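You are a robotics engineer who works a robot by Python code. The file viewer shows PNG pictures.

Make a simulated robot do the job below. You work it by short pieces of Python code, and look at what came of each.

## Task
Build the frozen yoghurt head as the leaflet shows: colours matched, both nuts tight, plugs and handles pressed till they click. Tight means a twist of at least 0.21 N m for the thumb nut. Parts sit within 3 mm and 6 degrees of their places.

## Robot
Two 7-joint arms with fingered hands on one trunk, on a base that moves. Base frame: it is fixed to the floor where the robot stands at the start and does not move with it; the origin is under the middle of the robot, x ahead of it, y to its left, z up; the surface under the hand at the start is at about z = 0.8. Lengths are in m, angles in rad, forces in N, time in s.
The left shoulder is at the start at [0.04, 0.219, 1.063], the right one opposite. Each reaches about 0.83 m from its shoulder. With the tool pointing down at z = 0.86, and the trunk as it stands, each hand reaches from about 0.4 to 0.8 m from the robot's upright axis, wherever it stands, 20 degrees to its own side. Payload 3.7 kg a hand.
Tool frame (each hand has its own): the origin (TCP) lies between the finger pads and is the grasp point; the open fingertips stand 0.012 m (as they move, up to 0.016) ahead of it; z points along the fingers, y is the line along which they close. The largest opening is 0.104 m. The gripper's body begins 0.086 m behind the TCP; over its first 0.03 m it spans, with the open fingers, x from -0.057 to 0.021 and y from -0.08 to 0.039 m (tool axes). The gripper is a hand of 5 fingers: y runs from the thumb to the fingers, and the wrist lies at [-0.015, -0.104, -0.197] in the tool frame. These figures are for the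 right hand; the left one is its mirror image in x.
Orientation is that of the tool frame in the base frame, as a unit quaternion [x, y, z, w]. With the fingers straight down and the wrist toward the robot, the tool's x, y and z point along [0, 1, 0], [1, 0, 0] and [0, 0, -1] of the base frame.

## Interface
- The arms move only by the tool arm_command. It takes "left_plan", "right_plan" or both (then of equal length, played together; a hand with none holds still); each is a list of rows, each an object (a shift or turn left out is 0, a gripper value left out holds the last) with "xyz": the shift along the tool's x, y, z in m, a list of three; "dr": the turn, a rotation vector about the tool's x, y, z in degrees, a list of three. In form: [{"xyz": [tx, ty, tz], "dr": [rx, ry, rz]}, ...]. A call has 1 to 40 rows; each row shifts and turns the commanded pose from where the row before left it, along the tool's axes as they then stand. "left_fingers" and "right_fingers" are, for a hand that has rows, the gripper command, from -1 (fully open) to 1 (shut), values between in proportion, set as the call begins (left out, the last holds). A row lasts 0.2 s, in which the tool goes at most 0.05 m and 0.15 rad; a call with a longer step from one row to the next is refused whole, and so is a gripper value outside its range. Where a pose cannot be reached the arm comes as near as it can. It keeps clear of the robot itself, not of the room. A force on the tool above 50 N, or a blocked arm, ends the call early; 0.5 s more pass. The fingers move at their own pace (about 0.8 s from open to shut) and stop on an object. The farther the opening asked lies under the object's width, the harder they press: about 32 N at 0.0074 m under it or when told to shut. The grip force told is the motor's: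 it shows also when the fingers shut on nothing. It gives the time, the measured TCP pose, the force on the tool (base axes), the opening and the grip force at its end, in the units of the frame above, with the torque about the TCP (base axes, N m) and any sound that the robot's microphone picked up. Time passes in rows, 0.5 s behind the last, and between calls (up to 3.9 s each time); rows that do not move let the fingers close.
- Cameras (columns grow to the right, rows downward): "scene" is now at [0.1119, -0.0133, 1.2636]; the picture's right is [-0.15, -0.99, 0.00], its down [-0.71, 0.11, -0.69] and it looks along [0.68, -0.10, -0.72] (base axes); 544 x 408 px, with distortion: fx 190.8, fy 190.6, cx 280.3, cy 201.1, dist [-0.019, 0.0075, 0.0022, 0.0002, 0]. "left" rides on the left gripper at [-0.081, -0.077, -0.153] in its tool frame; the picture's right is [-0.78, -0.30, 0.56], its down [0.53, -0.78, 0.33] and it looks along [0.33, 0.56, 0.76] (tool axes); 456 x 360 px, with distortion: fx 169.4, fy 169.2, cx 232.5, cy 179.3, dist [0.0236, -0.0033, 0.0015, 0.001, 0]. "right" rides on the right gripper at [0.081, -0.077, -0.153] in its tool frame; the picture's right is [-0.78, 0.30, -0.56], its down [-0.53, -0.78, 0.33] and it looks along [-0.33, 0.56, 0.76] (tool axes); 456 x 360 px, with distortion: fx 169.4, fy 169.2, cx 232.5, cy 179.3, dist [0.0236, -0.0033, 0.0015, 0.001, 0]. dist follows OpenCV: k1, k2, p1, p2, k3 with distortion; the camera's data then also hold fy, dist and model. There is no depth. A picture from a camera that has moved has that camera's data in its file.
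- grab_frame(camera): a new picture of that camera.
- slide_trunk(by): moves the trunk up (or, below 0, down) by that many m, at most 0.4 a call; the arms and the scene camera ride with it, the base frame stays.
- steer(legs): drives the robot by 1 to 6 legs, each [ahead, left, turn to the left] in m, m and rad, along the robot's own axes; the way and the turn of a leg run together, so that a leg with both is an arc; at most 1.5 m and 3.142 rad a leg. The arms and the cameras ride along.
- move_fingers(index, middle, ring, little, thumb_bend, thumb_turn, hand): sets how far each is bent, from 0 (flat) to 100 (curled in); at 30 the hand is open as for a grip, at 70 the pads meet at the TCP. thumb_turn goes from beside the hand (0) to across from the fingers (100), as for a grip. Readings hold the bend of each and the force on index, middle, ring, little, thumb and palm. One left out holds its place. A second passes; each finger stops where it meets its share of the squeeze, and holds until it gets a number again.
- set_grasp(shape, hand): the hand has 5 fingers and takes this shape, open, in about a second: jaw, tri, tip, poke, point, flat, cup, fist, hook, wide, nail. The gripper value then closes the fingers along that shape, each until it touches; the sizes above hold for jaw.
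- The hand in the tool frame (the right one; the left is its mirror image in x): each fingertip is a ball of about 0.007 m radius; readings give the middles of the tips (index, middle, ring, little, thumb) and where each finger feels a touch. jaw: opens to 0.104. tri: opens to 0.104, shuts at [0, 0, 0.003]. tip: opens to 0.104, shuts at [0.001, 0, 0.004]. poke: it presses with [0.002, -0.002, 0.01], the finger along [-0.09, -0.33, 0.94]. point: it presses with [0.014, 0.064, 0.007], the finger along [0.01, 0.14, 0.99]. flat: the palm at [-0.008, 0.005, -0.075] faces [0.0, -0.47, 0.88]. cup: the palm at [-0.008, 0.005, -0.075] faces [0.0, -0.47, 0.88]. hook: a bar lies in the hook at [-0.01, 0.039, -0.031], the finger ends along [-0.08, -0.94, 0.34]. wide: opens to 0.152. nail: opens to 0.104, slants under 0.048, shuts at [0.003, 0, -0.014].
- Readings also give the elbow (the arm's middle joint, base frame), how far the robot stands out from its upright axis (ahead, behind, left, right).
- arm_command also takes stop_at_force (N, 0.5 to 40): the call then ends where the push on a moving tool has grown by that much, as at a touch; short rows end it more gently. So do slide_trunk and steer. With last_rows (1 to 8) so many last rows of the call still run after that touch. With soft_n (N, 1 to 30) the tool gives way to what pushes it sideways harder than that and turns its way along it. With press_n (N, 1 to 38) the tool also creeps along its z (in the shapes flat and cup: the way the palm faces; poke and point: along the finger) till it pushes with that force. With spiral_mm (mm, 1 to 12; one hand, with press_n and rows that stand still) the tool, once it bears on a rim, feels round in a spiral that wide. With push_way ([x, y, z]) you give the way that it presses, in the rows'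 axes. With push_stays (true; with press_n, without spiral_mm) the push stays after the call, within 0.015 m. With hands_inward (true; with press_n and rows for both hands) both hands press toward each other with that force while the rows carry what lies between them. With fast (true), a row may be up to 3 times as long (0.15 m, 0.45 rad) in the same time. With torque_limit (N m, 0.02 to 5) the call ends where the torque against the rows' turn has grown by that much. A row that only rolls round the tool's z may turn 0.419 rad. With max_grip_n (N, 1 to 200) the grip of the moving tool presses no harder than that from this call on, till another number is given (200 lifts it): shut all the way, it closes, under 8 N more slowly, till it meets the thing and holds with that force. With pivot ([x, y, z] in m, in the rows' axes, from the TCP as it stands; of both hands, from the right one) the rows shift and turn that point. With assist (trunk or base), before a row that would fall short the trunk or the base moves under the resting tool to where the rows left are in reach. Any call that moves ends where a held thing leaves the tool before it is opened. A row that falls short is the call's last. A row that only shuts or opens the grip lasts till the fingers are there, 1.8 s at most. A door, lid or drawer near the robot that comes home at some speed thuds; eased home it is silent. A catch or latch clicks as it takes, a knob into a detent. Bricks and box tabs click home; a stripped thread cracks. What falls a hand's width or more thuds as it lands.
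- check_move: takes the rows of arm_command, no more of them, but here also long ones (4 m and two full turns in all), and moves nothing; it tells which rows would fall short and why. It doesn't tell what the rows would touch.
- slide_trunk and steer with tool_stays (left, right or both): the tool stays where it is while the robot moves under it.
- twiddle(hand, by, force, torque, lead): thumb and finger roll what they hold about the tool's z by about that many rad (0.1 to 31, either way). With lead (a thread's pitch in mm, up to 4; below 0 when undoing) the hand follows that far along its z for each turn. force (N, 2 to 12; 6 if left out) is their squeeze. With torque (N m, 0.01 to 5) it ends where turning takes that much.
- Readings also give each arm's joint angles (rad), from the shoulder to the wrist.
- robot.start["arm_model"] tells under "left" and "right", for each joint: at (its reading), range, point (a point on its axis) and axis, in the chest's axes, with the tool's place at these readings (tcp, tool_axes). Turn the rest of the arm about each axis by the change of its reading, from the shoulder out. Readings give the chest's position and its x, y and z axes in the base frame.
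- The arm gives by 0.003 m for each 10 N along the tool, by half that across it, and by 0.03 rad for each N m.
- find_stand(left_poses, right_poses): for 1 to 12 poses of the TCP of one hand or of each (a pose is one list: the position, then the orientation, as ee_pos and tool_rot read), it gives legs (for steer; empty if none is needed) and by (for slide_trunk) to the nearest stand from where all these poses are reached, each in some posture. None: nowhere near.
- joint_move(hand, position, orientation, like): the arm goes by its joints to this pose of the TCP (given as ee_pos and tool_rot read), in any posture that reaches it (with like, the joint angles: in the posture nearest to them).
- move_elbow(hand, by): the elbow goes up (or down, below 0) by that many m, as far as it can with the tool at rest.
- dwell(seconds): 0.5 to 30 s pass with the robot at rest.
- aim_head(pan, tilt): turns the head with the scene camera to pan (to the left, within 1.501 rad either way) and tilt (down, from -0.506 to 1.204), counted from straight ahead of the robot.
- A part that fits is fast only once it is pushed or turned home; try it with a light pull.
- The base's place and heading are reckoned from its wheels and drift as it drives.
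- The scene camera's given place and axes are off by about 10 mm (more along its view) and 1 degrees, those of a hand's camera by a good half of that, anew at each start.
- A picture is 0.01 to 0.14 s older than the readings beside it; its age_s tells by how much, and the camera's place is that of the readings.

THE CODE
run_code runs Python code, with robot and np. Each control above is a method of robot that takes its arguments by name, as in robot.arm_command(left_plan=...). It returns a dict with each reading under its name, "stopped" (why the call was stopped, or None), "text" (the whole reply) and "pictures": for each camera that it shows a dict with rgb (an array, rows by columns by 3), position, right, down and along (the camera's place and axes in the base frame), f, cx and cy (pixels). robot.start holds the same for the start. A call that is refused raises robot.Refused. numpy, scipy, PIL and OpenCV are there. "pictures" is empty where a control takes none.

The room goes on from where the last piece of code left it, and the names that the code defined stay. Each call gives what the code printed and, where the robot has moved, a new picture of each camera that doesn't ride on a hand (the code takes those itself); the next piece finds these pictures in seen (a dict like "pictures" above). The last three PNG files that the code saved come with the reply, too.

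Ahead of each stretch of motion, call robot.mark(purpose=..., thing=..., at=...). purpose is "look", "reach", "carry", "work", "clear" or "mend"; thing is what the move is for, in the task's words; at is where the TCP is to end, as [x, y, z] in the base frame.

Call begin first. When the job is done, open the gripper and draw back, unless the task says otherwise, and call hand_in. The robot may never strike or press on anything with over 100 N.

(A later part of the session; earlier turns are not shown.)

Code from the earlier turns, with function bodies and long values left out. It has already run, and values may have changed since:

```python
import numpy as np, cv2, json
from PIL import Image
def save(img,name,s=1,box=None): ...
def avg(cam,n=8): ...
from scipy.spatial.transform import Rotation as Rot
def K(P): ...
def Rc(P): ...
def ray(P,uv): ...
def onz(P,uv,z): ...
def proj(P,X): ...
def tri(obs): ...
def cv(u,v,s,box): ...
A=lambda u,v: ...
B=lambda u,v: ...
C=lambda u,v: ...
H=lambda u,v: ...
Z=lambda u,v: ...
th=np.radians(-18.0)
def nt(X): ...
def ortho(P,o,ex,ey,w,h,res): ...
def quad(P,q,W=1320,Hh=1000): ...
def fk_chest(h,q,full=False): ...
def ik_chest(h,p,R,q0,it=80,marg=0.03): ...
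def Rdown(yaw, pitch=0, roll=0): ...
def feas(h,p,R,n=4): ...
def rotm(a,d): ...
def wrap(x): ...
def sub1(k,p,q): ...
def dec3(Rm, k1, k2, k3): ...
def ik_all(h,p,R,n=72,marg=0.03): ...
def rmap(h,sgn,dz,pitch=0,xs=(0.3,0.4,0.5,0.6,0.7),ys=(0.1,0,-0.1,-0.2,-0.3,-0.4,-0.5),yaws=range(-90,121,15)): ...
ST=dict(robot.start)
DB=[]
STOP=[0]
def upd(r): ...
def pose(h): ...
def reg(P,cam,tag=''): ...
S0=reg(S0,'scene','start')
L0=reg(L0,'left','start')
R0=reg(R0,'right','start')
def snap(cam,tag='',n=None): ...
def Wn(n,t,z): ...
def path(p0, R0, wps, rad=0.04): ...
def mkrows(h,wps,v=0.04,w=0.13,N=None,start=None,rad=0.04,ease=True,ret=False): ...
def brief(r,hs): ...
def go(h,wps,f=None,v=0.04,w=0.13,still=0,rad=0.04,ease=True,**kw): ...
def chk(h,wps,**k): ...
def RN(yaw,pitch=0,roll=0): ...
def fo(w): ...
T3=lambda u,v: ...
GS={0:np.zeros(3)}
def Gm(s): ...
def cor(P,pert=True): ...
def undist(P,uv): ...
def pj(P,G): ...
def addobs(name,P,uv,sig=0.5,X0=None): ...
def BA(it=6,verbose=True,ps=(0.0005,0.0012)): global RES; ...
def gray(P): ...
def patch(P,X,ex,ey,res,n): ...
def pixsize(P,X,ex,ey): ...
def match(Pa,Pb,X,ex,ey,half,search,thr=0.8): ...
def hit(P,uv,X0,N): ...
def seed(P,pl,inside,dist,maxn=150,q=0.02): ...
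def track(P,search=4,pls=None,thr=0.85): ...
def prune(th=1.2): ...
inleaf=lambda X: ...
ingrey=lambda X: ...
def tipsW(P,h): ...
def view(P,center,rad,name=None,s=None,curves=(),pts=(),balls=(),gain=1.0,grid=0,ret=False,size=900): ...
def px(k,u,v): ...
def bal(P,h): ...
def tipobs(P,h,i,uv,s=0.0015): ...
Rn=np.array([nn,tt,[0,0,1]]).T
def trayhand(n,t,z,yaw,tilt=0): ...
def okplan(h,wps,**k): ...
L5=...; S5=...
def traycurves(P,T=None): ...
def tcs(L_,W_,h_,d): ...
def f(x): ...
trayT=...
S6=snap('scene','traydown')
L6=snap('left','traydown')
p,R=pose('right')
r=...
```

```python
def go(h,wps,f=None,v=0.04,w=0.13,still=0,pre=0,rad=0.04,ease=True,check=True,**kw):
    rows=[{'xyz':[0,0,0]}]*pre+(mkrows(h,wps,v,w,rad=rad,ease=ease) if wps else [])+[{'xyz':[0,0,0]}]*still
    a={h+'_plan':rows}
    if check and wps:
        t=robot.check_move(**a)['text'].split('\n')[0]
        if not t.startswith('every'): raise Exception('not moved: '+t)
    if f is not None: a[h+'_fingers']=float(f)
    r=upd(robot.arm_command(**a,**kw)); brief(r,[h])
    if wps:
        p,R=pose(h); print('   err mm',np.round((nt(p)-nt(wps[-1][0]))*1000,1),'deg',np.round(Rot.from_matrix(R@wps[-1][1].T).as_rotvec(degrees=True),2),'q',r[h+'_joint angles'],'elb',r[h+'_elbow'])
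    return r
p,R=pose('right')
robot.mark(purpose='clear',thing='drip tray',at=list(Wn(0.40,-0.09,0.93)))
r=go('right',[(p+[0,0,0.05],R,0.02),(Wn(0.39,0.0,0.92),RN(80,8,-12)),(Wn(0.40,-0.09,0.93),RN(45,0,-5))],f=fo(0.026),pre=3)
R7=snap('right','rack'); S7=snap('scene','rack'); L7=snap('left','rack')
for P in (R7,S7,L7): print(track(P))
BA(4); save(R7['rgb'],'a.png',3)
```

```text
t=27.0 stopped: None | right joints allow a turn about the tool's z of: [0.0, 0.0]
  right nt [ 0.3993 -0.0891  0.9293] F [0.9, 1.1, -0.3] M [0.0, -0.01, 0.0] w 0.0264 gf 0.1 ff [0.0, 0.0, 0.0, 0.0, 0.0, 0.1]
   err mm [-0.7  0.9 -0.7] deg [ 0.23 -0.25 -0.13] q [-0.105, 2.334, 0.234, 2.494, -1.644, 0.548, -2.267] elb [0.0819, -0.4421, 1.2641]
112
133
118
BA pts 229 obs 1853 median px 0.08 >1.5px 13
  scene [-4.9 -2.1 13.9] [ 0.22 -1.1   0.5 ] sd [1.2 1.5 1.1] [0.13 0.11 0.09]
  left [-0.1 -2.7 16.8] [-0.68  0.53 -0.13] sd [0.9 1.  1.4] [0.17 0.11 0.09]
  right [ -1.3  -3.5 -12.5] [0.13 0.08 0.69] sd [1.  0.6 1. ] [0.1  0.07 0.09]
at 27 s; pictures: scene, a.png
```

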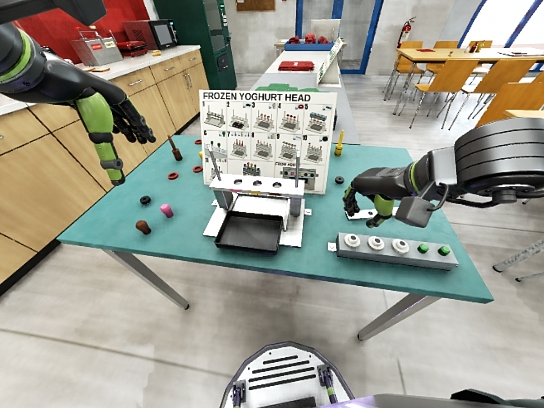

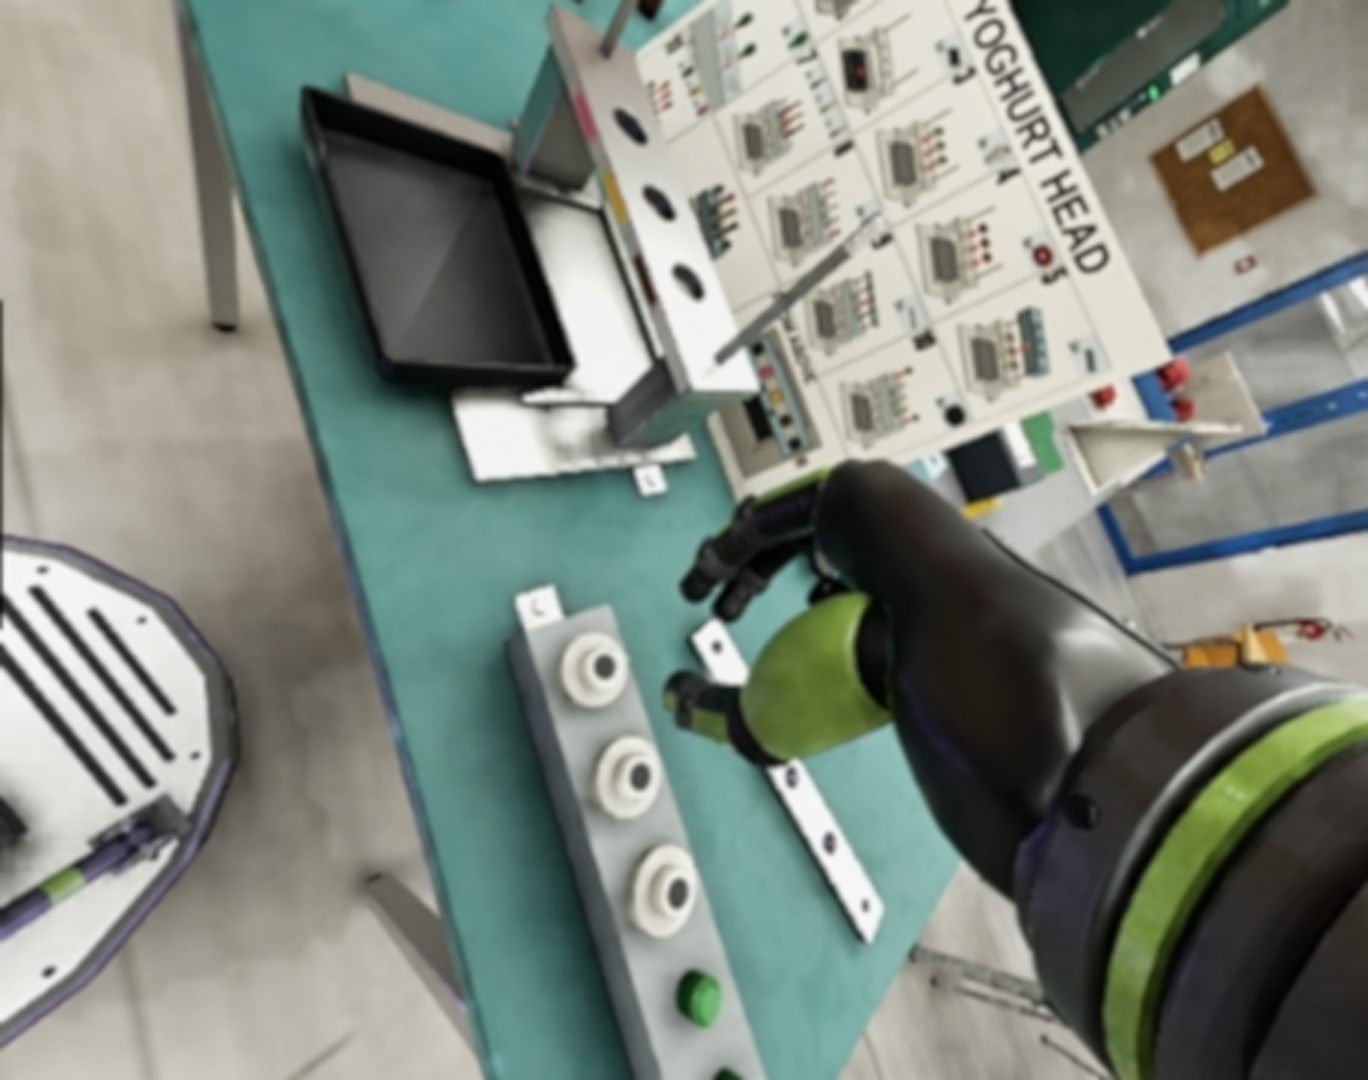

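```python
lib3=r'''
from scipy.ndimage import map_coordinates
def circ(c,r,a0=0,a1=360,n=36,R=None):
    a=np.radians(np.linspace(a0,a1,n)); X=np.stack([np.cos(a)*r,np.sin(a)*r,0*a],1)
    return np.array(c)+(X if R is None else X@R.T)
def azi(P,c): d=P['position']-c; return np.degrees(np.arctan2(d[1],d[0]))
def near(P,c,r,half=80,n=20): a=azi(P,c); return circ(c,r,a-half,a+half,n)
def far(P,c,r,half=80,n=20): a=azi(P,c)+180; return circ(c,r,a-half,a+half,n)
def seg(a,b,n=12): return np.linspace(a,b,n)
def sil(P,a,b,ra,rb=None,n=10):
    rb=ra if rb is None else rb; a=np.array(a);b=np.array(b); ax=(b-a)/np.linalg.norm(b-a); d=P['position']-a; d=d-ax*(d@ax); D=np.linalg.norm(d); d/=D; s=np.cross(ax,d); k=min(0.9,ra/D)
    return [seg(a+ra*(sg*s*np.sqrt(1-k*k)+d*k),b+rb*(sg*s*np.sqrt(1-k*k)+d*k),n) for sg in(1,-1)]
def fimg(P):
    B_=DB[P['id']]
    if 'fi' not in B_: B_['fi']=B_['rgb'].astype(np.float32)
    return B_['fi']
def edges(P,curves,k,minG=4,cw=None):
    U=[];Nn=[]
    for c in curves:
        u=pj(P,c); t=np.gradient(u,axis=0); t/=np.linalg.norm(t,axis=1)[:,None]+1e-9; U.append(u); Nn.append(np.c_[-t[:,1],t[:,0]])
    U=np.concatenate(U);Nn=np.concatenate(Nn); s=np.arange(-k-1,k+1.01,0.125); G=(U[:,None]+s[None,:,None]*Nn[:,None]).astype(np.float32)
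    T=np.c_[Nn[:,1],-Nn[:,0]].astype(np.float32)[:,None]
    pr=sum(cv2.remap(fimg(P),(G+o*T)[...,0].copy(),(G+o*T)[...,1].copy(),cv2.INTER_CUBIC) for o in(-0.6,0,0.6))/3
    if cw is not None: pr=pr@np.array(cw,np.float32).reshape(3,-1)
    g=np.linalg.norm(pr[:,8:]-pr[:,:-8],axis=2)/np.sqrt(3); s=s[4:-4]
    lm=np.zeros_like(g,bool); lm[:,1:-1]=(g[:,1:-1]>=g[:,2:])&(g[:,1:-1]>g[:,:-2])
    sc=np.sqrt(g)*np.exp(-0.5*(s/(0.6*k))**2)*lm; j=sc.argmax(1); ar=np.arange(len(U)); gm=g[ar,j]
    wv=np.maximum(0,g-0.7*gm[:,None])*(np.abs(s[None]-s[j][:,None])<1.0); off=(wv*s).sum(1)/(wv.sum(1)+1e-9)
    h_,w_=P['rgb'].shape[:2]; ok=(gm>minG)&(sc.max(1)>0)&(U[:,0]>3)&(U[:,0]<w_-3)&(U[:,1]>3)&(U[:,1]<h_-3)
    return U+off[:,None]*Nn,Nn,ok*np.minimum(1,gm/(4*minG))**0.5
def efit(model,x0,Ps,ks=(3,2,1.5,1.2),prior=None,minG=4,cw=None,verbose=True):
    x=np.array(x0,float); x0=x.copy(); Ps=[cor(P) for P in Ps]; pw=np.zeros(len(x)) if prior is None else 1/np.array(prior,float)
    for k in ks:
        E=[edges(P,model(x,P),k,minG,cw) for P in Ps]
        def rr(y): return [((pj(P,np.concatenate(model(y,P)))-e[0])*e[1]).sum(1)*e[2] for P,e in zip(Ps,E)]
        for it in range(3):
            r0=np.concatenate(rr(x)); J=np.stack([(np.concatenate(rr(x+1e-5*np.eye(len(x))[i]))-r0)/1e-5 for i in range(len(x))],1)
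            w=1/(1+(r0/(0.25*k))**2)/(0.6**2); Hs=J.T@(J*w[:,None])+np.diag(pw**2+1e-6); x=x-np.linalg.solve(Hs,J.T@(w*r0)+pw**2*(x-x0))
    if verbose: print('fit',np.round(x,4),'sd mm',np.round(np.sqrt(np.diag(np.linalg.inv(Hs)))*1e3,2),'res',[(P['id'],round(float(np.median(np.abs(r_[e[2]>0.3]))),2) if (e[2]>0.3).any() else None,round(float((e[2]>0).mean()),1)) for P,r_,e in zip(Ps,rr(x),E)])
    return x
def show(Ps,model,x,center,rad_m,name='a.png',size=420,gain=1.2,balls=None,cols=3):
    ims=[]
    for P in Ps:
        Q=cor(P); rad=int(max(8,rad_m*Q['f']/max(0.03,(np.array(center)-Q['position'])@Q['along']))); s=max(2,int(np.ceil(size/(2*rad))))
        im=view(Q,center,rad,s=s,curves=model(x,Q) if model else (),gain=gain,ret=True,balls=bal(P,balls) if balls else ())
        im=cv2.resize(im,(size,size),interpolation=cv2.INTER_AREA); cv2.putText(im,'%s %d'%(P['cam'],P['id']),(4,14),0,0.5,(255,255,0),1); ims.append(im)
    cols=min(cols,len(ims))
    while len(ims)%cols: ims.append(ims[0]*0)
    Image.fromarray(np.vstack([np.hstack(ims[i:i+cols]) for i in range(0,len(ims),cols)])).save(name)
'''
exec(lib3)
def stand(x,a,b,z=0):  # a: left along shelf, b: depth
    c,s=np.cos(x[3]),np.sin(x[3]); return Wn(x[0]+b*c-a*s,x[1]+b*s+a*c,x[2]+z)
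def m_stand(x,P):
    cs=[circ(stand(x,k*x[4],0),x[5]) for k in(1,0,-1)]
    for k in(2,-2): cs+=sil(P,stand(x,k*x[4],0,0.01),stand(x,k*x[4],0,0.085),x[6])
    return cs
xs=efit(m_stand,[0.501,0.166,0.8995,0.02,0.0545,0.0122,0.003],[S0,L0,R0,L5,S5,R7,L7,S7],prior=[.01,.01,.01,.1,.01,.01,.002])
show([S7,L7,R7,R0],m_stand,xs,stand(xs,0,0,0.02),0.14,'a.png',size=600,cols=2)
def m_noz(x,P):
    cs=[]
    for k in range(3):
        c=Wn(x[0]+k*x[3],x[1]-k*x[4],x[2]); cs+=[circ(c,x[5],n=20),far(P,c,x[6],70),near(P,c-[0,0,x[9]],x[7],80),far(P,c-[0,0,x[8]],x[7],100,30)]
    return cs
xn=efit(m_noz,[0.398,-0.0905,0.848,0.001,0.0548,0.0058,0.0105,0.018,0.010,0.014],[R7,S7,R0,S0],prior=[.01]*5+[.002]*5)
show([R7,S7],m_noz,xn,Wn(0.398,-0.145,0.845),0.085,'b.png',size=700,cols=2)
```

```text
fit [0.5006 0.1662 0.9    0.0219 0.054  0.0122 0.0038] sd mm [0.11 0.07 0.16 1.12 0.05 0.07 0.07] res [(0, 0.27, 1.0), (1, 0.21, 1.0), (2, 0.31, 0.9), (15, 0.2, 1.0), (14, 0.22, 1.0), (18, 0.38, 0.9), (20, 0.2, 1.0), (19, 0.22, 1.0)]
fit [ 0.3968 -0.0907  0.8521  0.0012  0.055   0.0054  0.0054  0.018   0.0091  0.01  ] sd mm [0.13 0.1  0.27 0.08 0.08 0.09 0.14 0.1  0.32 0.35] res [(18, 0.2, 1.0), (19, 0.13, 1.0), (2, 0.14, 1.0), (0, 0.14, 1.0)]
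at 27 s; pictures: a.png, b.png
```

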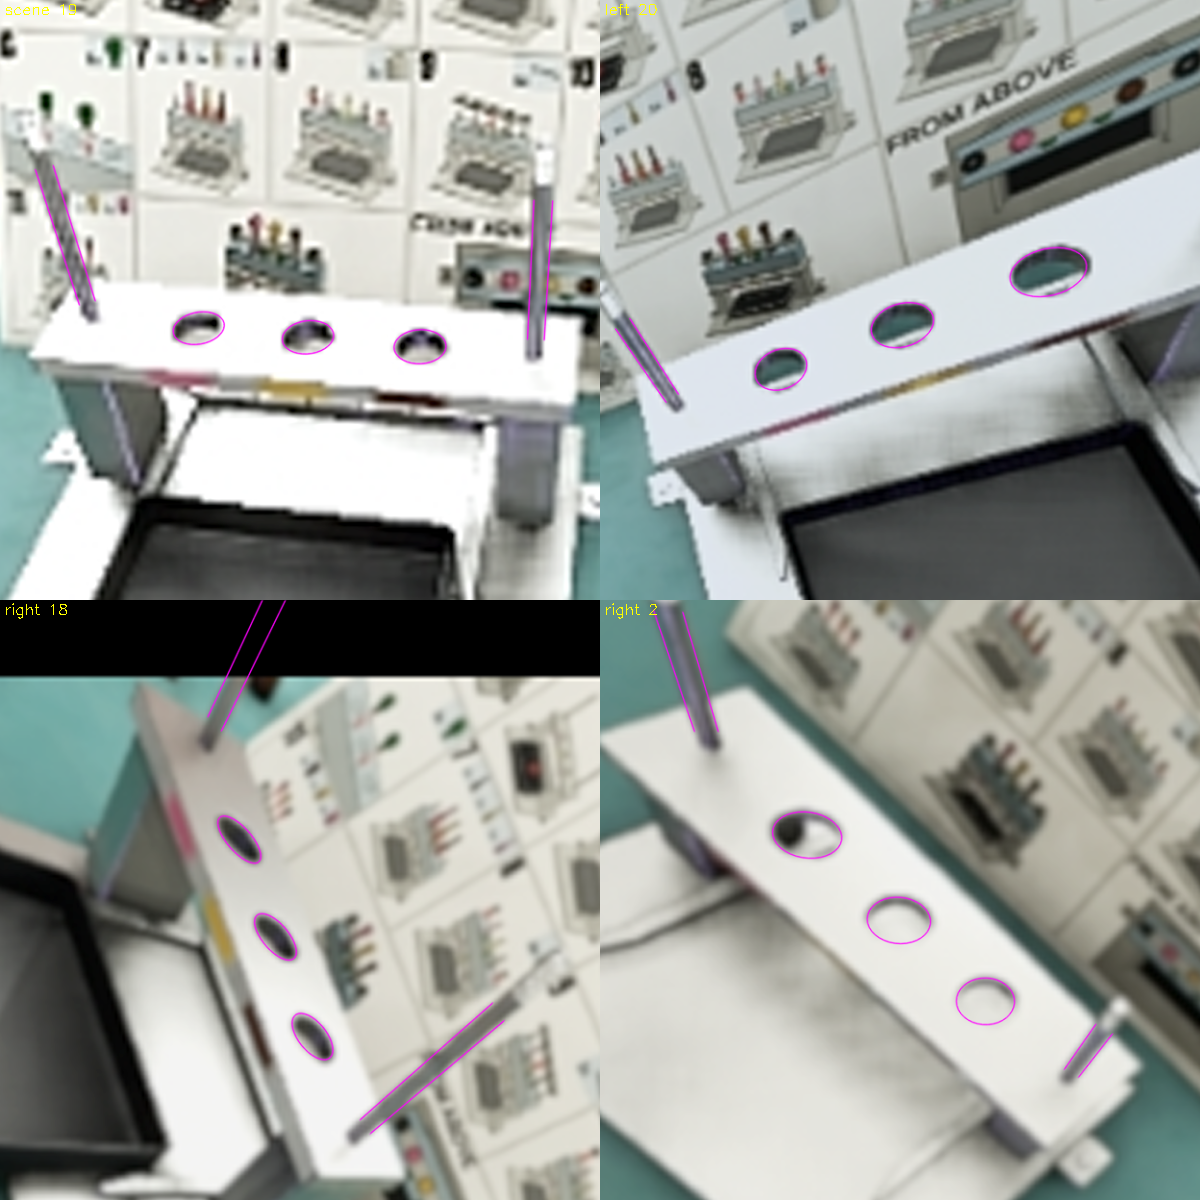

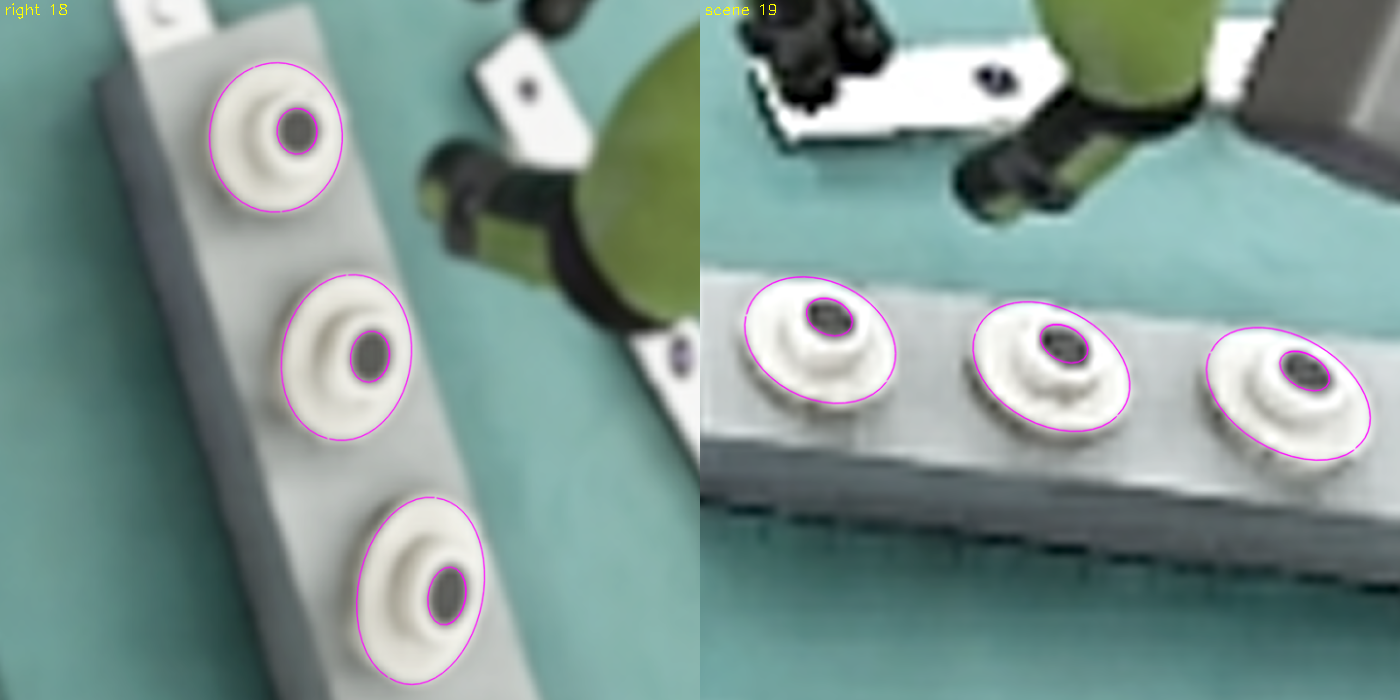

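```python
def basepose():
    b=ST['robot x, y, heading']; Rg,tg=Gm(STOP[0]); p=Rg@np.array([b[0],b[1],0])+tg; return p,b[2]+GS[STOP[0]][2]
def legto(p0,h0,p1,h1):
    dth=wrap(h1-h0); D=Rot.from_euler('z',-h0-dth/2).apply(np.array(p1)-p0)/np.sinc(dth/2/np.pi); return [float(D[0]),float(D[1]),float(dth)]
def drive(stands,**kw):
    p,h_=basepose(); legs=[]
    for n_,t_,a in stands:
        p1=Wn(n_,t_,0); h1=th+np.radians(a); legs.append(legto(p,h_,p1,h1)); p,h_=p1,h1
    print('legs',np.round(legs,3)); r=upd(robot.steer(legs=legs,**kw)); brief(r,['left','right'])
    s=max(GS)+1; GS[s]=GS[STOP[0]].copy(); STOP[0]=s; p,h_=basepose(); print('base nt',nt(p),np.degrees(h_-th)); return r
def rawpose(h): return np.array(ST[h+'_ee_pos'],float),Rot.from_quat(ST[h+'_tool_rot']).as_matrix()
def pose(h):
    p,R=rawpose(h); Rg,tg=Gm(STOP[0]); return Rg@p+tg,Rg@R
def toraw(p,R=None):
    Rg,tg=Gm(STOP[0]); q=Rg.T@(np.array(p)-tg); return q if R is None else (q,Rg.T@R)
def reg(P,cam,tag=''):
    P=dict(P); P['cam']=cam; P['stop']=STOP[0]; P['tag']=tag; P['id']=len(DB); P['poses']={h:rawpose(h) for h in('left','right')}
    P['tips']={h:np.array(ST[h+'_fingertips']) for h in('left','right')}; P['base']=ST['robot x, y, heading']
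    for k in('position','right','down','along'): P[k]=np.array(P[k],float)
    DB.append(P); return P
def poseP(P,h):
    p,R=P['poses'][h]; Rg,tg=Gm(P['stop']); return Rg@p+tg,Rg@R
def brief(r,hs):
    t=r['text']; extra=[l for l in t.split('\n') if not any(l.startswith(k) for k in('left_','right_','time','trunk travel','robot x','stands out','chest','head pan','stopped','left joints allow','right joints allow'))]
    print('t=%.1f'%r['time'],'stopped:',r['stopped'],'|',' / '.join(extra))
    for h in hs:
        print(' ',h,'nt',nt(pose(h)[0]),'F',r[h+'_force'],'M',r[h+'_moment'],'w',r[h+'_grip_width'],'gf',r[h+'_gripper_force'],'ff',r[h+'_finger forces'])
def mark(purpose,thing,at): robot.mark(purpose=purpose,thing=thing,at=[float(x) for x in toraw(at)])
def look(cams=('scene','left','right'),tag='',search=4,ba=4,verbose=False):
    Ps=[snap(c,tag) for c in cams]; n_=[track(P,search) for P in Ps]; BA(ba,verbose); print('imgs',[(P['cam'],P['id'],k) for P,k in zip(Ps,n_)]); return Ps
def reloc(tag='reloc'):
    Ps=[snap(c,tag) for c in('scene','left','right')]; g0=GS[STOP[0]].copy()
    n1=[track(P,10,thr=0.9) for P in Ps]; BA(8,False); prune(); n2=[track(P,3) for P in Ps]; BA(4); prune()
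    p,h_=basepose(); print('imgs',[P['id'] for P in Ps],n1,n2,'drift',GS[STOP[0]]-g0,'base nt',nt(p),np.degrees(h_-th)); return Ps
mark('reach','drip tray',Wn(0.33,0.166,0.82))
r=drive([(-0.08,0.13,1.2)])
S8,L8,R8=reloc()
```

```text
legs [[-0.057  0.146 -0.295]]
t=28.9 stopped: None | 
  left nt [0.3318 0.3306 1.0812] F [-0.9, 0.6, 0.0] M [0.02, 0.01, 0.01] w 0.1035 gf 0.1 ff [0.0, 0.0, 0.0, 0.0, 0.0, 0.0]
  right nt [ 0.2711 -0.066   0.929 ] F [-0.4, -0.1, 1.4] M [0.01, 0.02, 0.01] w 0.0264 gf 0.0 ff [0.1, 0.0, 0.0, 0.0, 0.0, 0.0]
base nt [-0.0836  0.1362  0.    ] 0.6393788075360566
BA pts 228 obs 2179 median px 0.08 >1.5px 4
  scene [-5.1 -2.  13.7] [ 0.23 -1.08  0.5 ] sd [1.2 1.4 1.1] [0.11 0.11 0.09]
  left [-0.2 -2.5 16.8] [-0.64  0.54 -0.13] sd [0.9 0.9 1.4] [0.14 0.1  0.09]
  right [ -1.1  -3.6 -12.6] [0.12 0.07 0.69] sd [0.9 0.6 1. ] [0.09 0.07 0.08]
  stop 1 [ 0.0004 -0.0033  0.0031] sd [0.0005 0.001  0.0014]
imgs [21, 22, 23] [104, 127, 80] [25, 3, 5] drift [ 0.0004 -0.0033  0.0031] base nt [-0.0826  0.133   0.    ] 0.8142126136179723
at 29 s; pictures: scene
```

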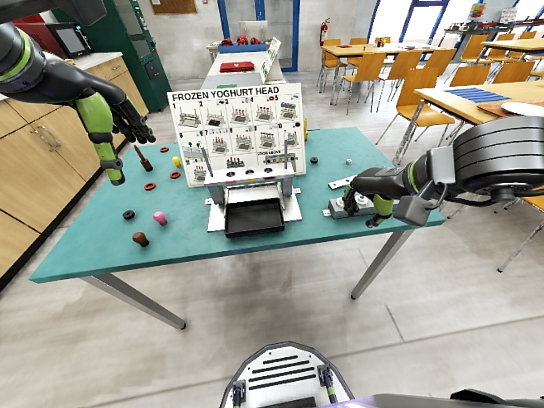

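```python
def tochest(p,R):
    p,R=toraw(p,R); Ac=np.array(ST['chest axes']).T; return Ac.T@(p-ST['chest position']),Ac.T@R
def fromchest(p,R=np.eye(3)):
    Ac=np.array(ST['chest axes']).T; Rg,tg=Gm(STOP[0]); return Rg@(Ac@p+ST['chest position'])+tg,Rg@Ac@R
def sweep(h,q1,n=11):
    q0=np.array(ST[h+'_joint angles'])
    for s in np.linspace(0,1,n):
        t,R,pts,_=fk_chest(h,q0+(q1-q0)*s,True); print('tcp',np.round(nt(fromchest(t)[0]),2),'wr',np.round(nt(fromchest(pts[5])[0]),2),'el',np.round(nt(fromchest(pts[3])[0]),2))
nz=[Wn(xn[0]+k*xn[3],xn[1]-k*xn[4],xn[2]) for k in range(3)]
tg_=(nz[0]+[0,0,0.07],RN(20,0,-20))
print(okplan('right',[tg_,(nz[0],tg_[1]),tg_,(stand(xs,-0.054,0,0.07),tg_[1]),(stand(xs,-0.054,0,0.015),tg_[1])]))
Q,E=ik_all('right',*tochest(*tg_),24); m=(E[:,1]<-0.25)
print(ST['right_joint angles']);print(np.round(np.c_[Q[m],E[m]],2))
wl=[(Wn(0.32,0.19,0.90),RN(0,12)),(Wn(0.32,0.155,0.821),RN(1.2,12),0.01),(Wn(0.425,0.156,0.821),RN(1.2,12))]
print(okplan('left',wl))
```

```text
right hand would fall short: row 10, 11, 12, 13 (row 10: joint 1, 2 at its end (1 is at the shoulder); short by 0.029 m and 0.0 rad; another posture of the arm reaches the last pose; with assist the robot looks for a place from which the rows are in reach)
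[-0.106, 2.34, 0.239, 2.491, -1.632, 0.548, -2.274]
[[ 2.51  0.75 -2.49  2.15  1.23 -0.91  0.98  0.19 -0.43  0.19]
 [ 2.27  0.91 -2.18  2.15  1.17 -1.13  0.88  0.2  -0.46  0.13]
 [ 1.92  0.99 -1.75  2.15  1.1  -1.35  0.78  0.22 -0.47  0.06]
 [ 1.52  0.98 -1.27  2.15  1.   -1.55  0.66  0.23 -0.47 -0.  ]
 [ 1.19  0.87 -0.87  2.15  0.88 -1.75  0.52  0.24 -0.45 -0.07]
 [ 0.98  0.71 -0.59  2.15  0.73 -1.92  0.35  0.25 -0.42 -0.12]
 [ 2.51  0.75 -2.49  2.15 -1.91  0.91 -2.16  0.19 -0.43  0.19]
 [ 2.27  0.91 -2.18  2.15 -1.97  1.13 -2.26  0.2  -0.46  0.13]
 [ 1.92  0.99 -1.75  2.15 -2.04  1.35 -2.37  0.22 -0.47  0.06]
 [ 1.52  0.98 -1.27  2.15 -2.14  1.55 -2.48  0.23 -0.47 -0.  ]
 [ 1.19  0.87 -0.87  2.15 -2.26  1.75 -2.62  0.24 -0.45 -0.07]
 [ 0.98  0.71 -0.59  2.15 -2.41  1.92 -2.79  0.25 -0.42 -0.12]
 [-0.63  2.39  0.65  2.15  1.23 -0.91  0.98  0.19 -0.43  0.19]
 [-0.87  2.24  0.96  2.15  1.17 -1.13  0.88  0.2  -0.46  0.13]
 [-0.63  2.39  0.65  2.15 -1.91  0.91 -2.16  0.19 -0.43  0.19]
 [-0.87  2.24  0.96  2.15 -1.97  1.13 -2.26  0.2  -0.46  0.13]]
every row is in reach
at 29 s; pictures: scene
```

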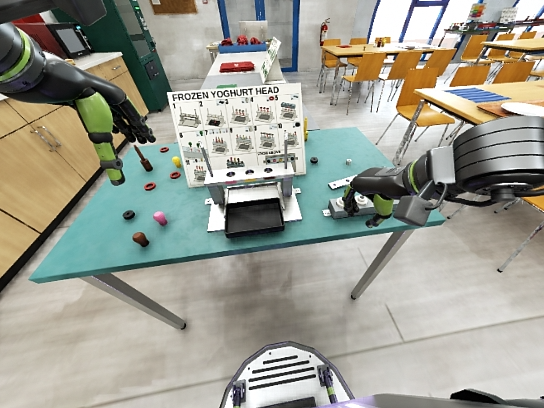

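```python
sweep('right',np.array([1.92,0.99,-1.75,2.15,1.1,-1.35,0.78]))
mark('reach','drip tray',Wn(0.322,0.155,0.821))
r=go('left',[(Wn(0.318,0.175,0.90),RN(0,12)),(Wn(0.318,0.155,0.821),RN(1.2,12))],f=0.88)
print(r['left_fingertips'])
S9,L9=look(('scene','left'))
save(L9['rgb'],'a.png',2)
view(S9,Wn(0.38,0.166,0.83),50,'b.png',balls=bal(S9,'left'),gain=1.4,size=700)
```

```text
tcp [ 0.27 -0.07  0.93] wr [ 0.18 -0.12  1.13] el [ 0.01 -0.31  1.27]
tcp [ 0.28 -0.04  0.98] wr [ 0.18 -0.16  1.14] el [-0.03 -0.34  1.24]
tcp [ 0.31 -0.03  1.06] wr [ 0.17 -0.2   1.14] el [-0.06 -0.37  1.2 ]
tcp [ 0.34 -0.07  1.14] wr [ 0.17 -0.22  1.12] el [-0.07 -0.38  1.15]
tcp [ 0.37 -0.13  1.18] wr [ 0.18 -0.23  1.11] el [-0.06 -0.4   1.11]
tcp [ 0.41 -0.19  1.17] wr [ 0.2  -0.23  1.09] el [-0.04 -0.4   1.07]
tcp [ 0.44 -0.21  1.12] wr [ 0.22 -0.21  1.09] el [-0.   -0.4   1.05]
tcp [ 0.46 -0.19  1.06] wr [ 0.24 -0.19  1.08] el [ 0.04 -0.39  1.04]
tcp [ 0.46 -0.15  1.  ] wr [ 0.26 -0.15  1.09] el [ 0.08 -0.38  1.05]
tcp [ 0.44 -0.11  0.95] wr [ 0.27 -0.11  1.1 ] el [ 0.12 -0.36  1.07]
tcp [ 0.4  -0.09  0.92] wr [ 0.28 -0.08  1.11] el [ 0.15 -0.34  1.11]
t=31.3 stopped: None | 
  left nt [0.3166 0.1525 0.8204] F [-1.8, 1.1, 1.8] M [0.01, -0.08, 0.03] w 0.0043 gf 0.1 ff [0.0, 2.8, 0.0, 0.0, 0.1, 0.0]
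   err mm [-1.4 -2.5 -0.6] deg [ 0.51 -0.31  0.01] q [1.491, 0.337, -1.714, 2.276, 0.6, -1.81, 1.887] elb [0.387, 0.3442, 1.0176]
[[-0.0072, 0.0084, 0.0033], [0.0111, 0.0064, 0.0027], [0.0275, 0.0108, -0.0001], [0.0426, 0.0129, -0.0117], [0.0, -0.0055, 0.0015]]
imgs [('scene', 24, 126), ('left', 25, 81)]
b.png img 24 x0,y0,s 203 168 7
at 32 s; pictures: scene, a.png, b.png
```

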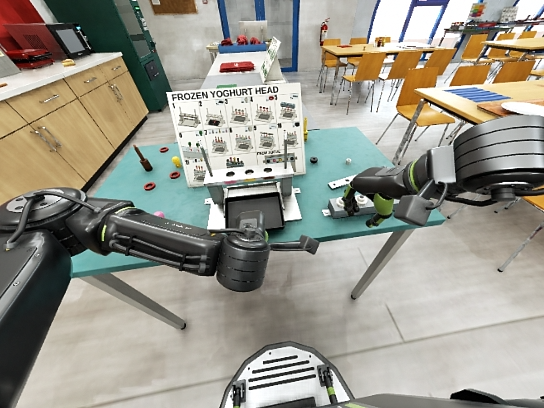

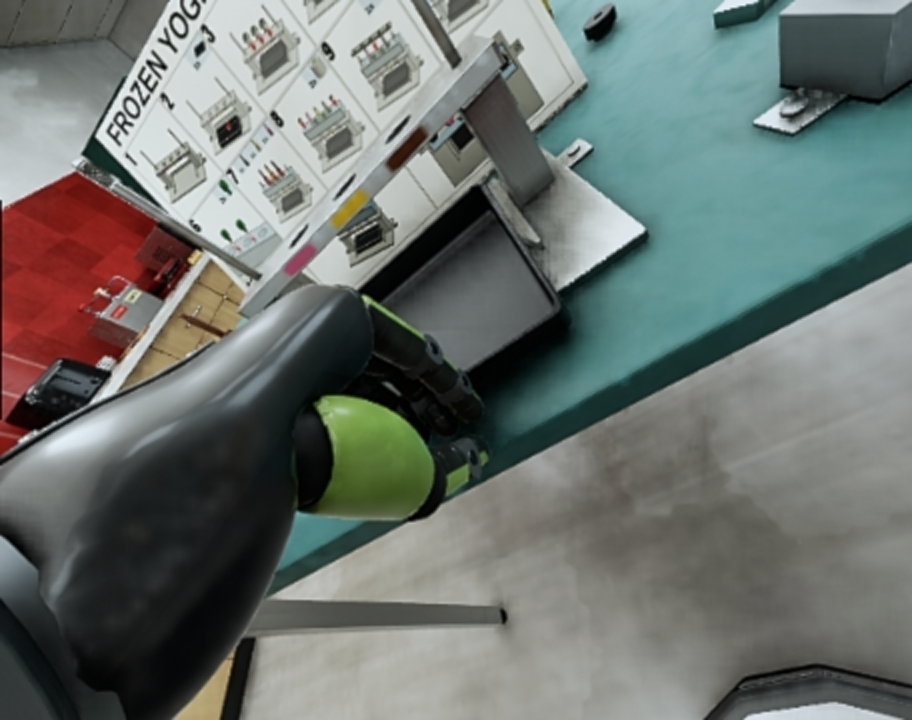

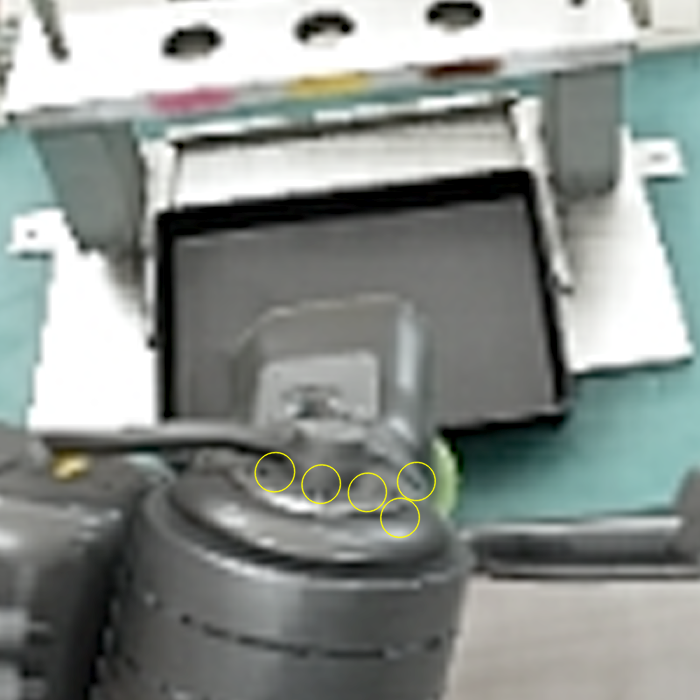

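```python
mark('work','drip tray',Wn(0.42,0.157,0.821))
r=go('left',[(Wn(0.432,0.157,0.821),RN(1.2,12))],v=0.012,stop_at_force=6)
S10,L10=look(('scene','left'))
save(L10['rgb'],'a.png',2)
view(S10,Wn(0.47,0.166,0.83),45,'b.png',gain=1.4,size=700)
```

```text
t=33.0 stopped: stopped in row 3 (left hand): the force on the tool changed by as much as was asked; the commanded pose now lies on the row's line, as far along as the tool got | 
  left nt [0.3287 0.1549 0.8235] F [-4.7, 2.4, 6.7] M [0.03, -0.23, 0.07] w 0.005 gf 0.0 ff [0.0, 8.3, 0.0, 0.1, 0.0, 0.0]
   err mm [-103.3   -2.1    2.5] deg [-0.02 -0.55  0.01] q [1.508, 0.351, -1.717, 2.248, 0.6, -1.772, 1.869] elb [0.3855, 0.3501, 1.0249]
imgs [('scene', 26, 125), ('left', 27, 82)]
b.png img 26 x0,y0,s 207 151 7
at 33 s; pictures: scene, a.png, b.png
```

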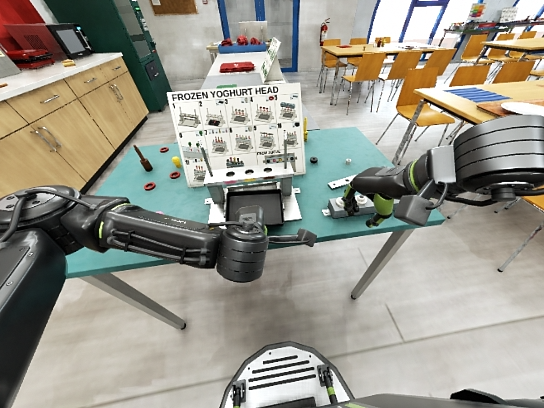

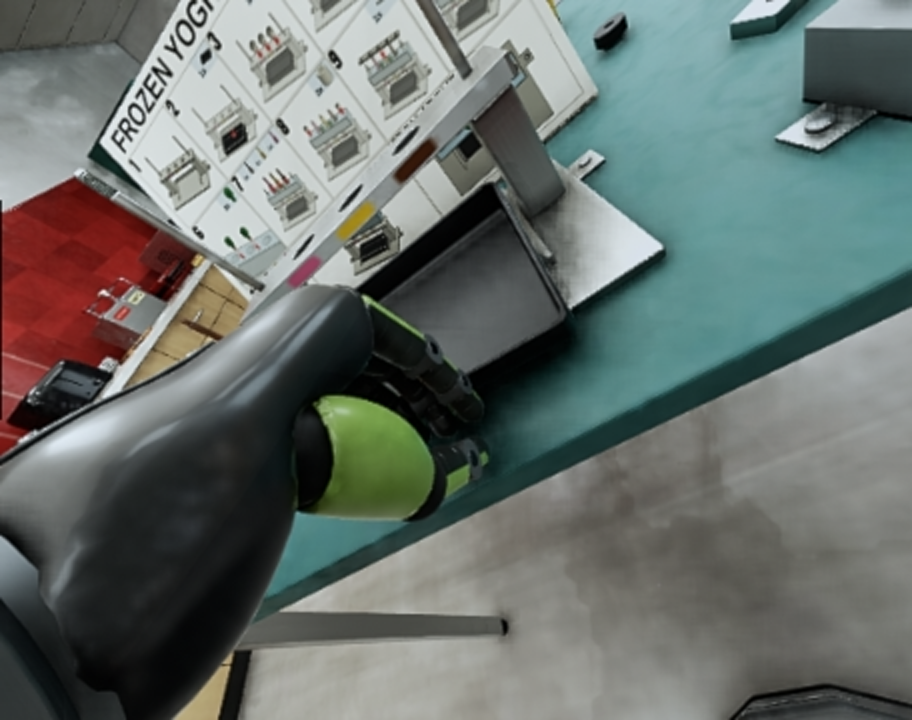

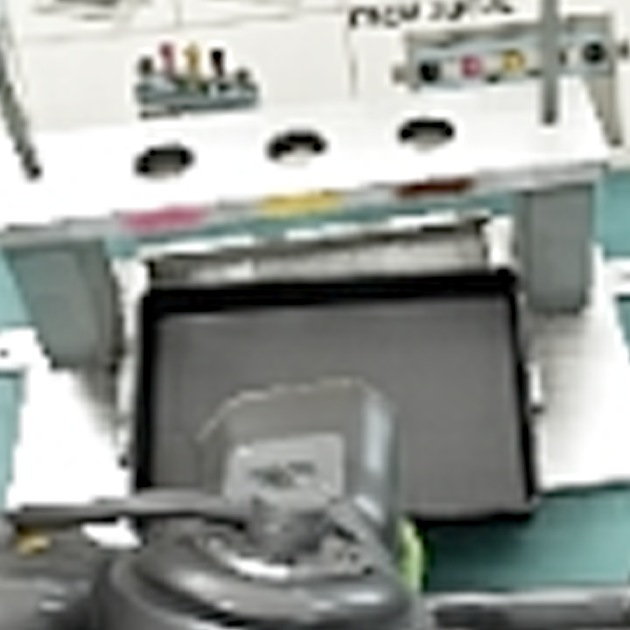

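```python
mark('mend','drip tray',Wn(0.28,0.155,0.825))
r=go('left',[(Wn(0.278,0.155,0.825),RN(1.2,2))],v=0.03)
S11=snap('scene');L11=snap('left')
save(L11['rgb'],'a.png',2)
def m_tray(x,P):
    R=Rn@Rot.from_euler('z',x[3]).as_matrix(); c=Wn(*x[:3]); k=[c+R@np.array([a*x[4],b*x[5],0]) for a,b in((1,1),(1,-1),(-1,-1),(-1,1))]
    return [seg(k[i]*.9+k[(i+1)%4]*.1,k[i]*.1+k[(i+1)%4]*.9) for i in range(4)]
cS=cor(S11); 
view(S11,Wn(0.43,0.166,0.83),45,'b.png',gain=1.4,size=700,curves=m_tray([0.41,0.165,0.831,0.02,0.053,0.0785],cS))
```

```text
t=34.1 stopped: None | 
  left nt [0.2793 0.1544 0.8215] F [-0.1, -0.6, 0.0] M [0.01, 0.0, -0.01] w 0.005 gf 0.1 ff [0.0, 0.0, 0.0, 0.1, 0.0, 0.0]
   err mm [ 1.3 -0.6 -3.5] deg [ 0.12  0.43 -0.08] q [1.504, 0.344, -1.628, 2.311, 0.84, -1.803, 1.904] elb [0.3848, 0.3468, 1.0243]
b.png img 28 x0,y0,s 208 160 7
at 34 s; pictures: scene, a.png, b.png
```

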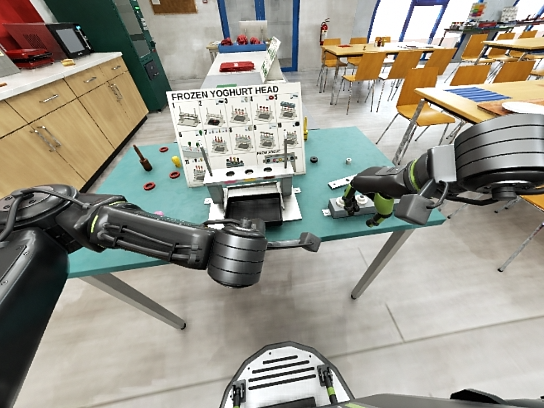

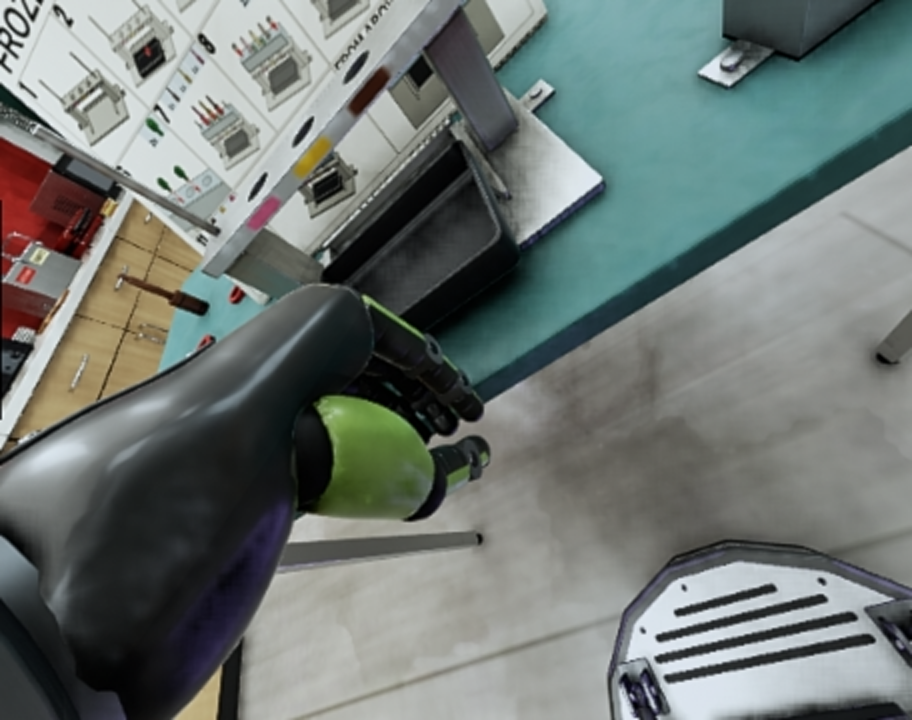

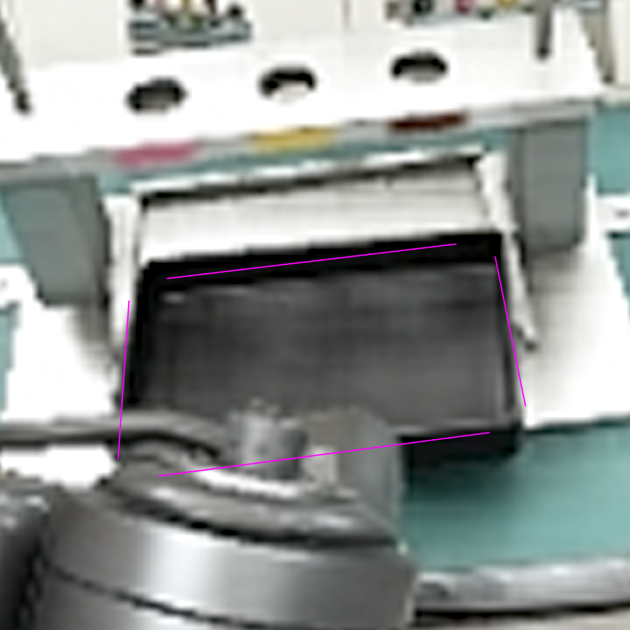

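```python
mark('work','drip tray',Wn(0.368,0.156,0.822))
r=go('left',[(Wn(0.385,0.1565,0.822),RN(1.2,2))],f=-1,pre=2,v=0.012,stop_at_force=6)
S12,L12=look(('scene','left'))
save(L12['rgb'],'a.png',2)
view(S12,Wn(0.47,0.166,0.83),45,'b.png',gain=1.4,size=700,curves=m_tray([0.487,0.1655,0.831,0.022,0.053,0.0785],None))
```

```text
t=39.4 stopped: stopped in row 11 (left hand): the force on the tool changed by as much as was asked; the commanded pose now lies on the row's line, as far along as the tool got | 
  left nt [0.3556 0.1562 0.8224] F [-4.2, 2.0, 0.7] M [-0.04, -0.07, 0.06] w 0.1025 gf 0.1 ff [0.0, 4.9, 0.1, 0.1, 0.0, 0.0]
   err mm [-29.4  -0.3   0.4] deg [ 0.18  0.33 -0.08] q [1.532, 0.396, -1.63, 2.077, 0.834, -1.607, 1.695] elb [0.386, 0.3635, 1.0318]
imgs [('scene', 30, 121), ('left', 31, 49)]
b.png img 30 x0,y0,s 207 150 7
at 39 s; pictures: scene, a.png, b.png
```

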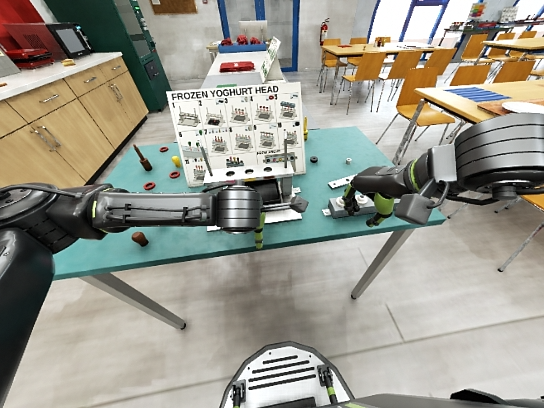

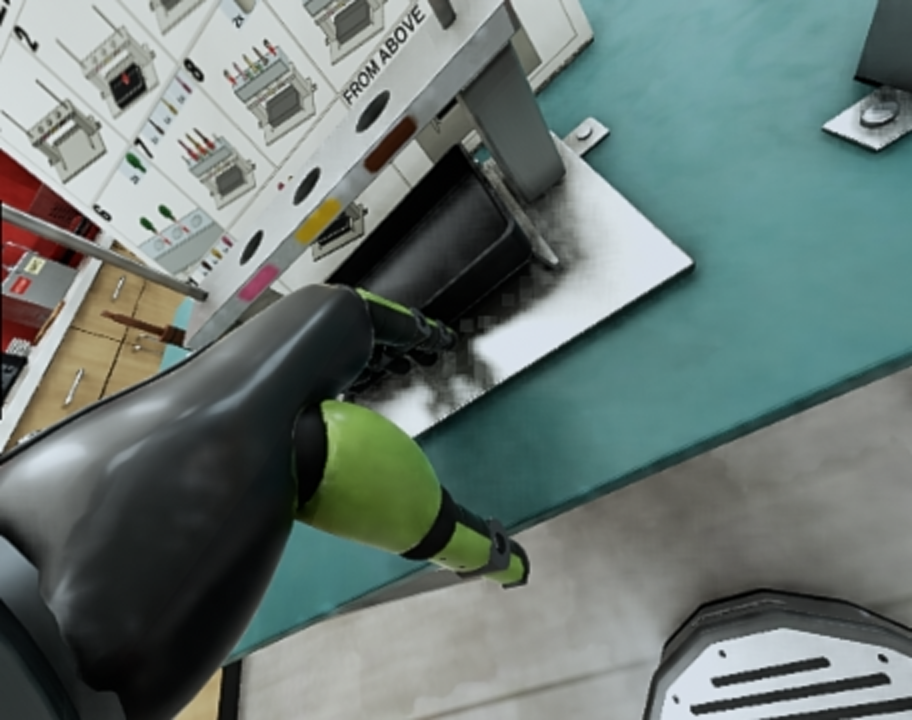

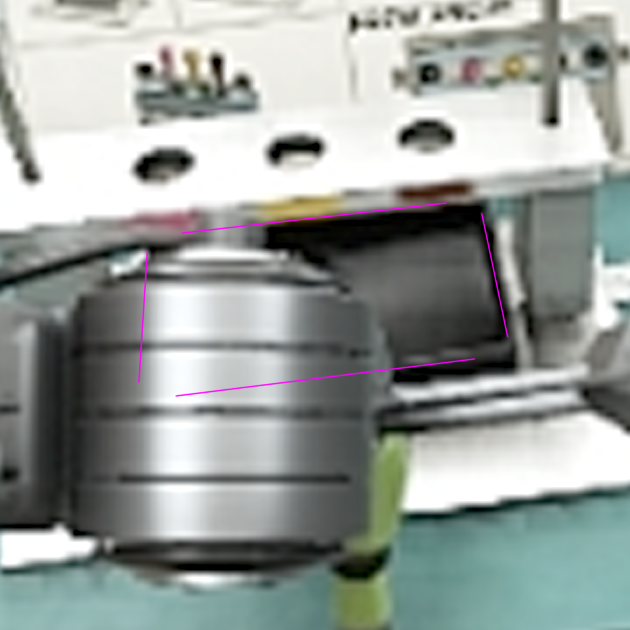

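```python
pobs=(Wn(0.425,0.385,0.945),RN(-45,0))
mark('clear','drip tray',pobs[0])
r=go('left',[(Wn(0.33,0.165,0.85),RN(0,2),0.02),(Wn(0.33,0.26,0.93),RN(-20,0)),pobs],f=0.2)
mark('reach','nozzle',nz[0])
r=upd(robot.set_grasp(shape='tip',hand='right')); print(r['right_fingertips'],r['right_bend'])
p,R=toraw(nz[0]+[0,0,0.085],RN(20,0,-20))
r=upd(robot.joint_move(hand='right',position=[float(a) for a in p],orientation=[float(a) for a in Rot.from_matrix(R).as_quat()],like=[1.92,0.99,-1.75,2.15,1.1,-1.35,0.78])); brief(r,['right']); print(r['right_joint angles'])
S13,L13,R13=look(verbose=True)
save(L13['rgb'],'a.png',2); save(R13['rgb'],'b.png',2)
```

```text
t=41.9 stopped: None | 
  left nt [0.4261 0.3878 0.9428] F [-0.1, -0.5, 0.2] M [-0.01, -0.03, 0.02] w 0.0413 gf 0.1 ff [0.0, 0.1, 0.0, 0.0, 0.1, 0.0]
   err mm [ 1.1  2.8 -2.2] deg [-0.39 -0.33  0.08] q [1.587, 1.058, -1.292, 1.705, 1.71, -1.211, -0.147] elb [0.3124, 0.5559, 1.0564]
[[0.0007, 0.0598, 0.0016], [-0.0089, -0.0055, -0.043], [-0.0244, -0.0068, -0.0556], [-0.0367, -0.0082, -0.0614], [-0.0002, -0.0593, 0.0021]] [30.0, 90.0, 95.0, 96.0, 34.0, 97.0]
t=47.1 stopped: None | 
  right nt [ 0.3978 -0.0908  0.9367] F [0.2, -0.3, -0.3] M [0.03, -0.01, 0.02] w 0.0981 gf 0.1 ff [0.0, 0.0, 0.0, 0.0, 0.0, 0.1]
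[1.881, 1.0, -1.635, 2.145, 1.131, -1.408, 0.726]
BA pts 230 obs 3036 median px 0.09 >1.5px 8
  scene [-5.  -1.7 13.1] [ 0.27 -1.08  0.54] sd [0.9 1.1 0.9] [0.08 0.08 0.06]
  left [-1.3 -2.7 16.5] [-0.57  0.6  -0.06] sd [0.6 0.7 0.9] [0.08 0.06 0.06]
  right [ -0.8  -3.3 -12.9] [0.17 0.09 0.73] sd [0.7 0.6 0.7] [0.07 0.06 0.06]
  stop 1 [ 0.0005 -0.0016  0.0015] sd [0.0003 0.0007 0.0009]
imgs [('scene', 32, 121), ('left', 33, 103), ('right', 34, 48)]
at 47 s; pictures: scene, a.png, b.png
```

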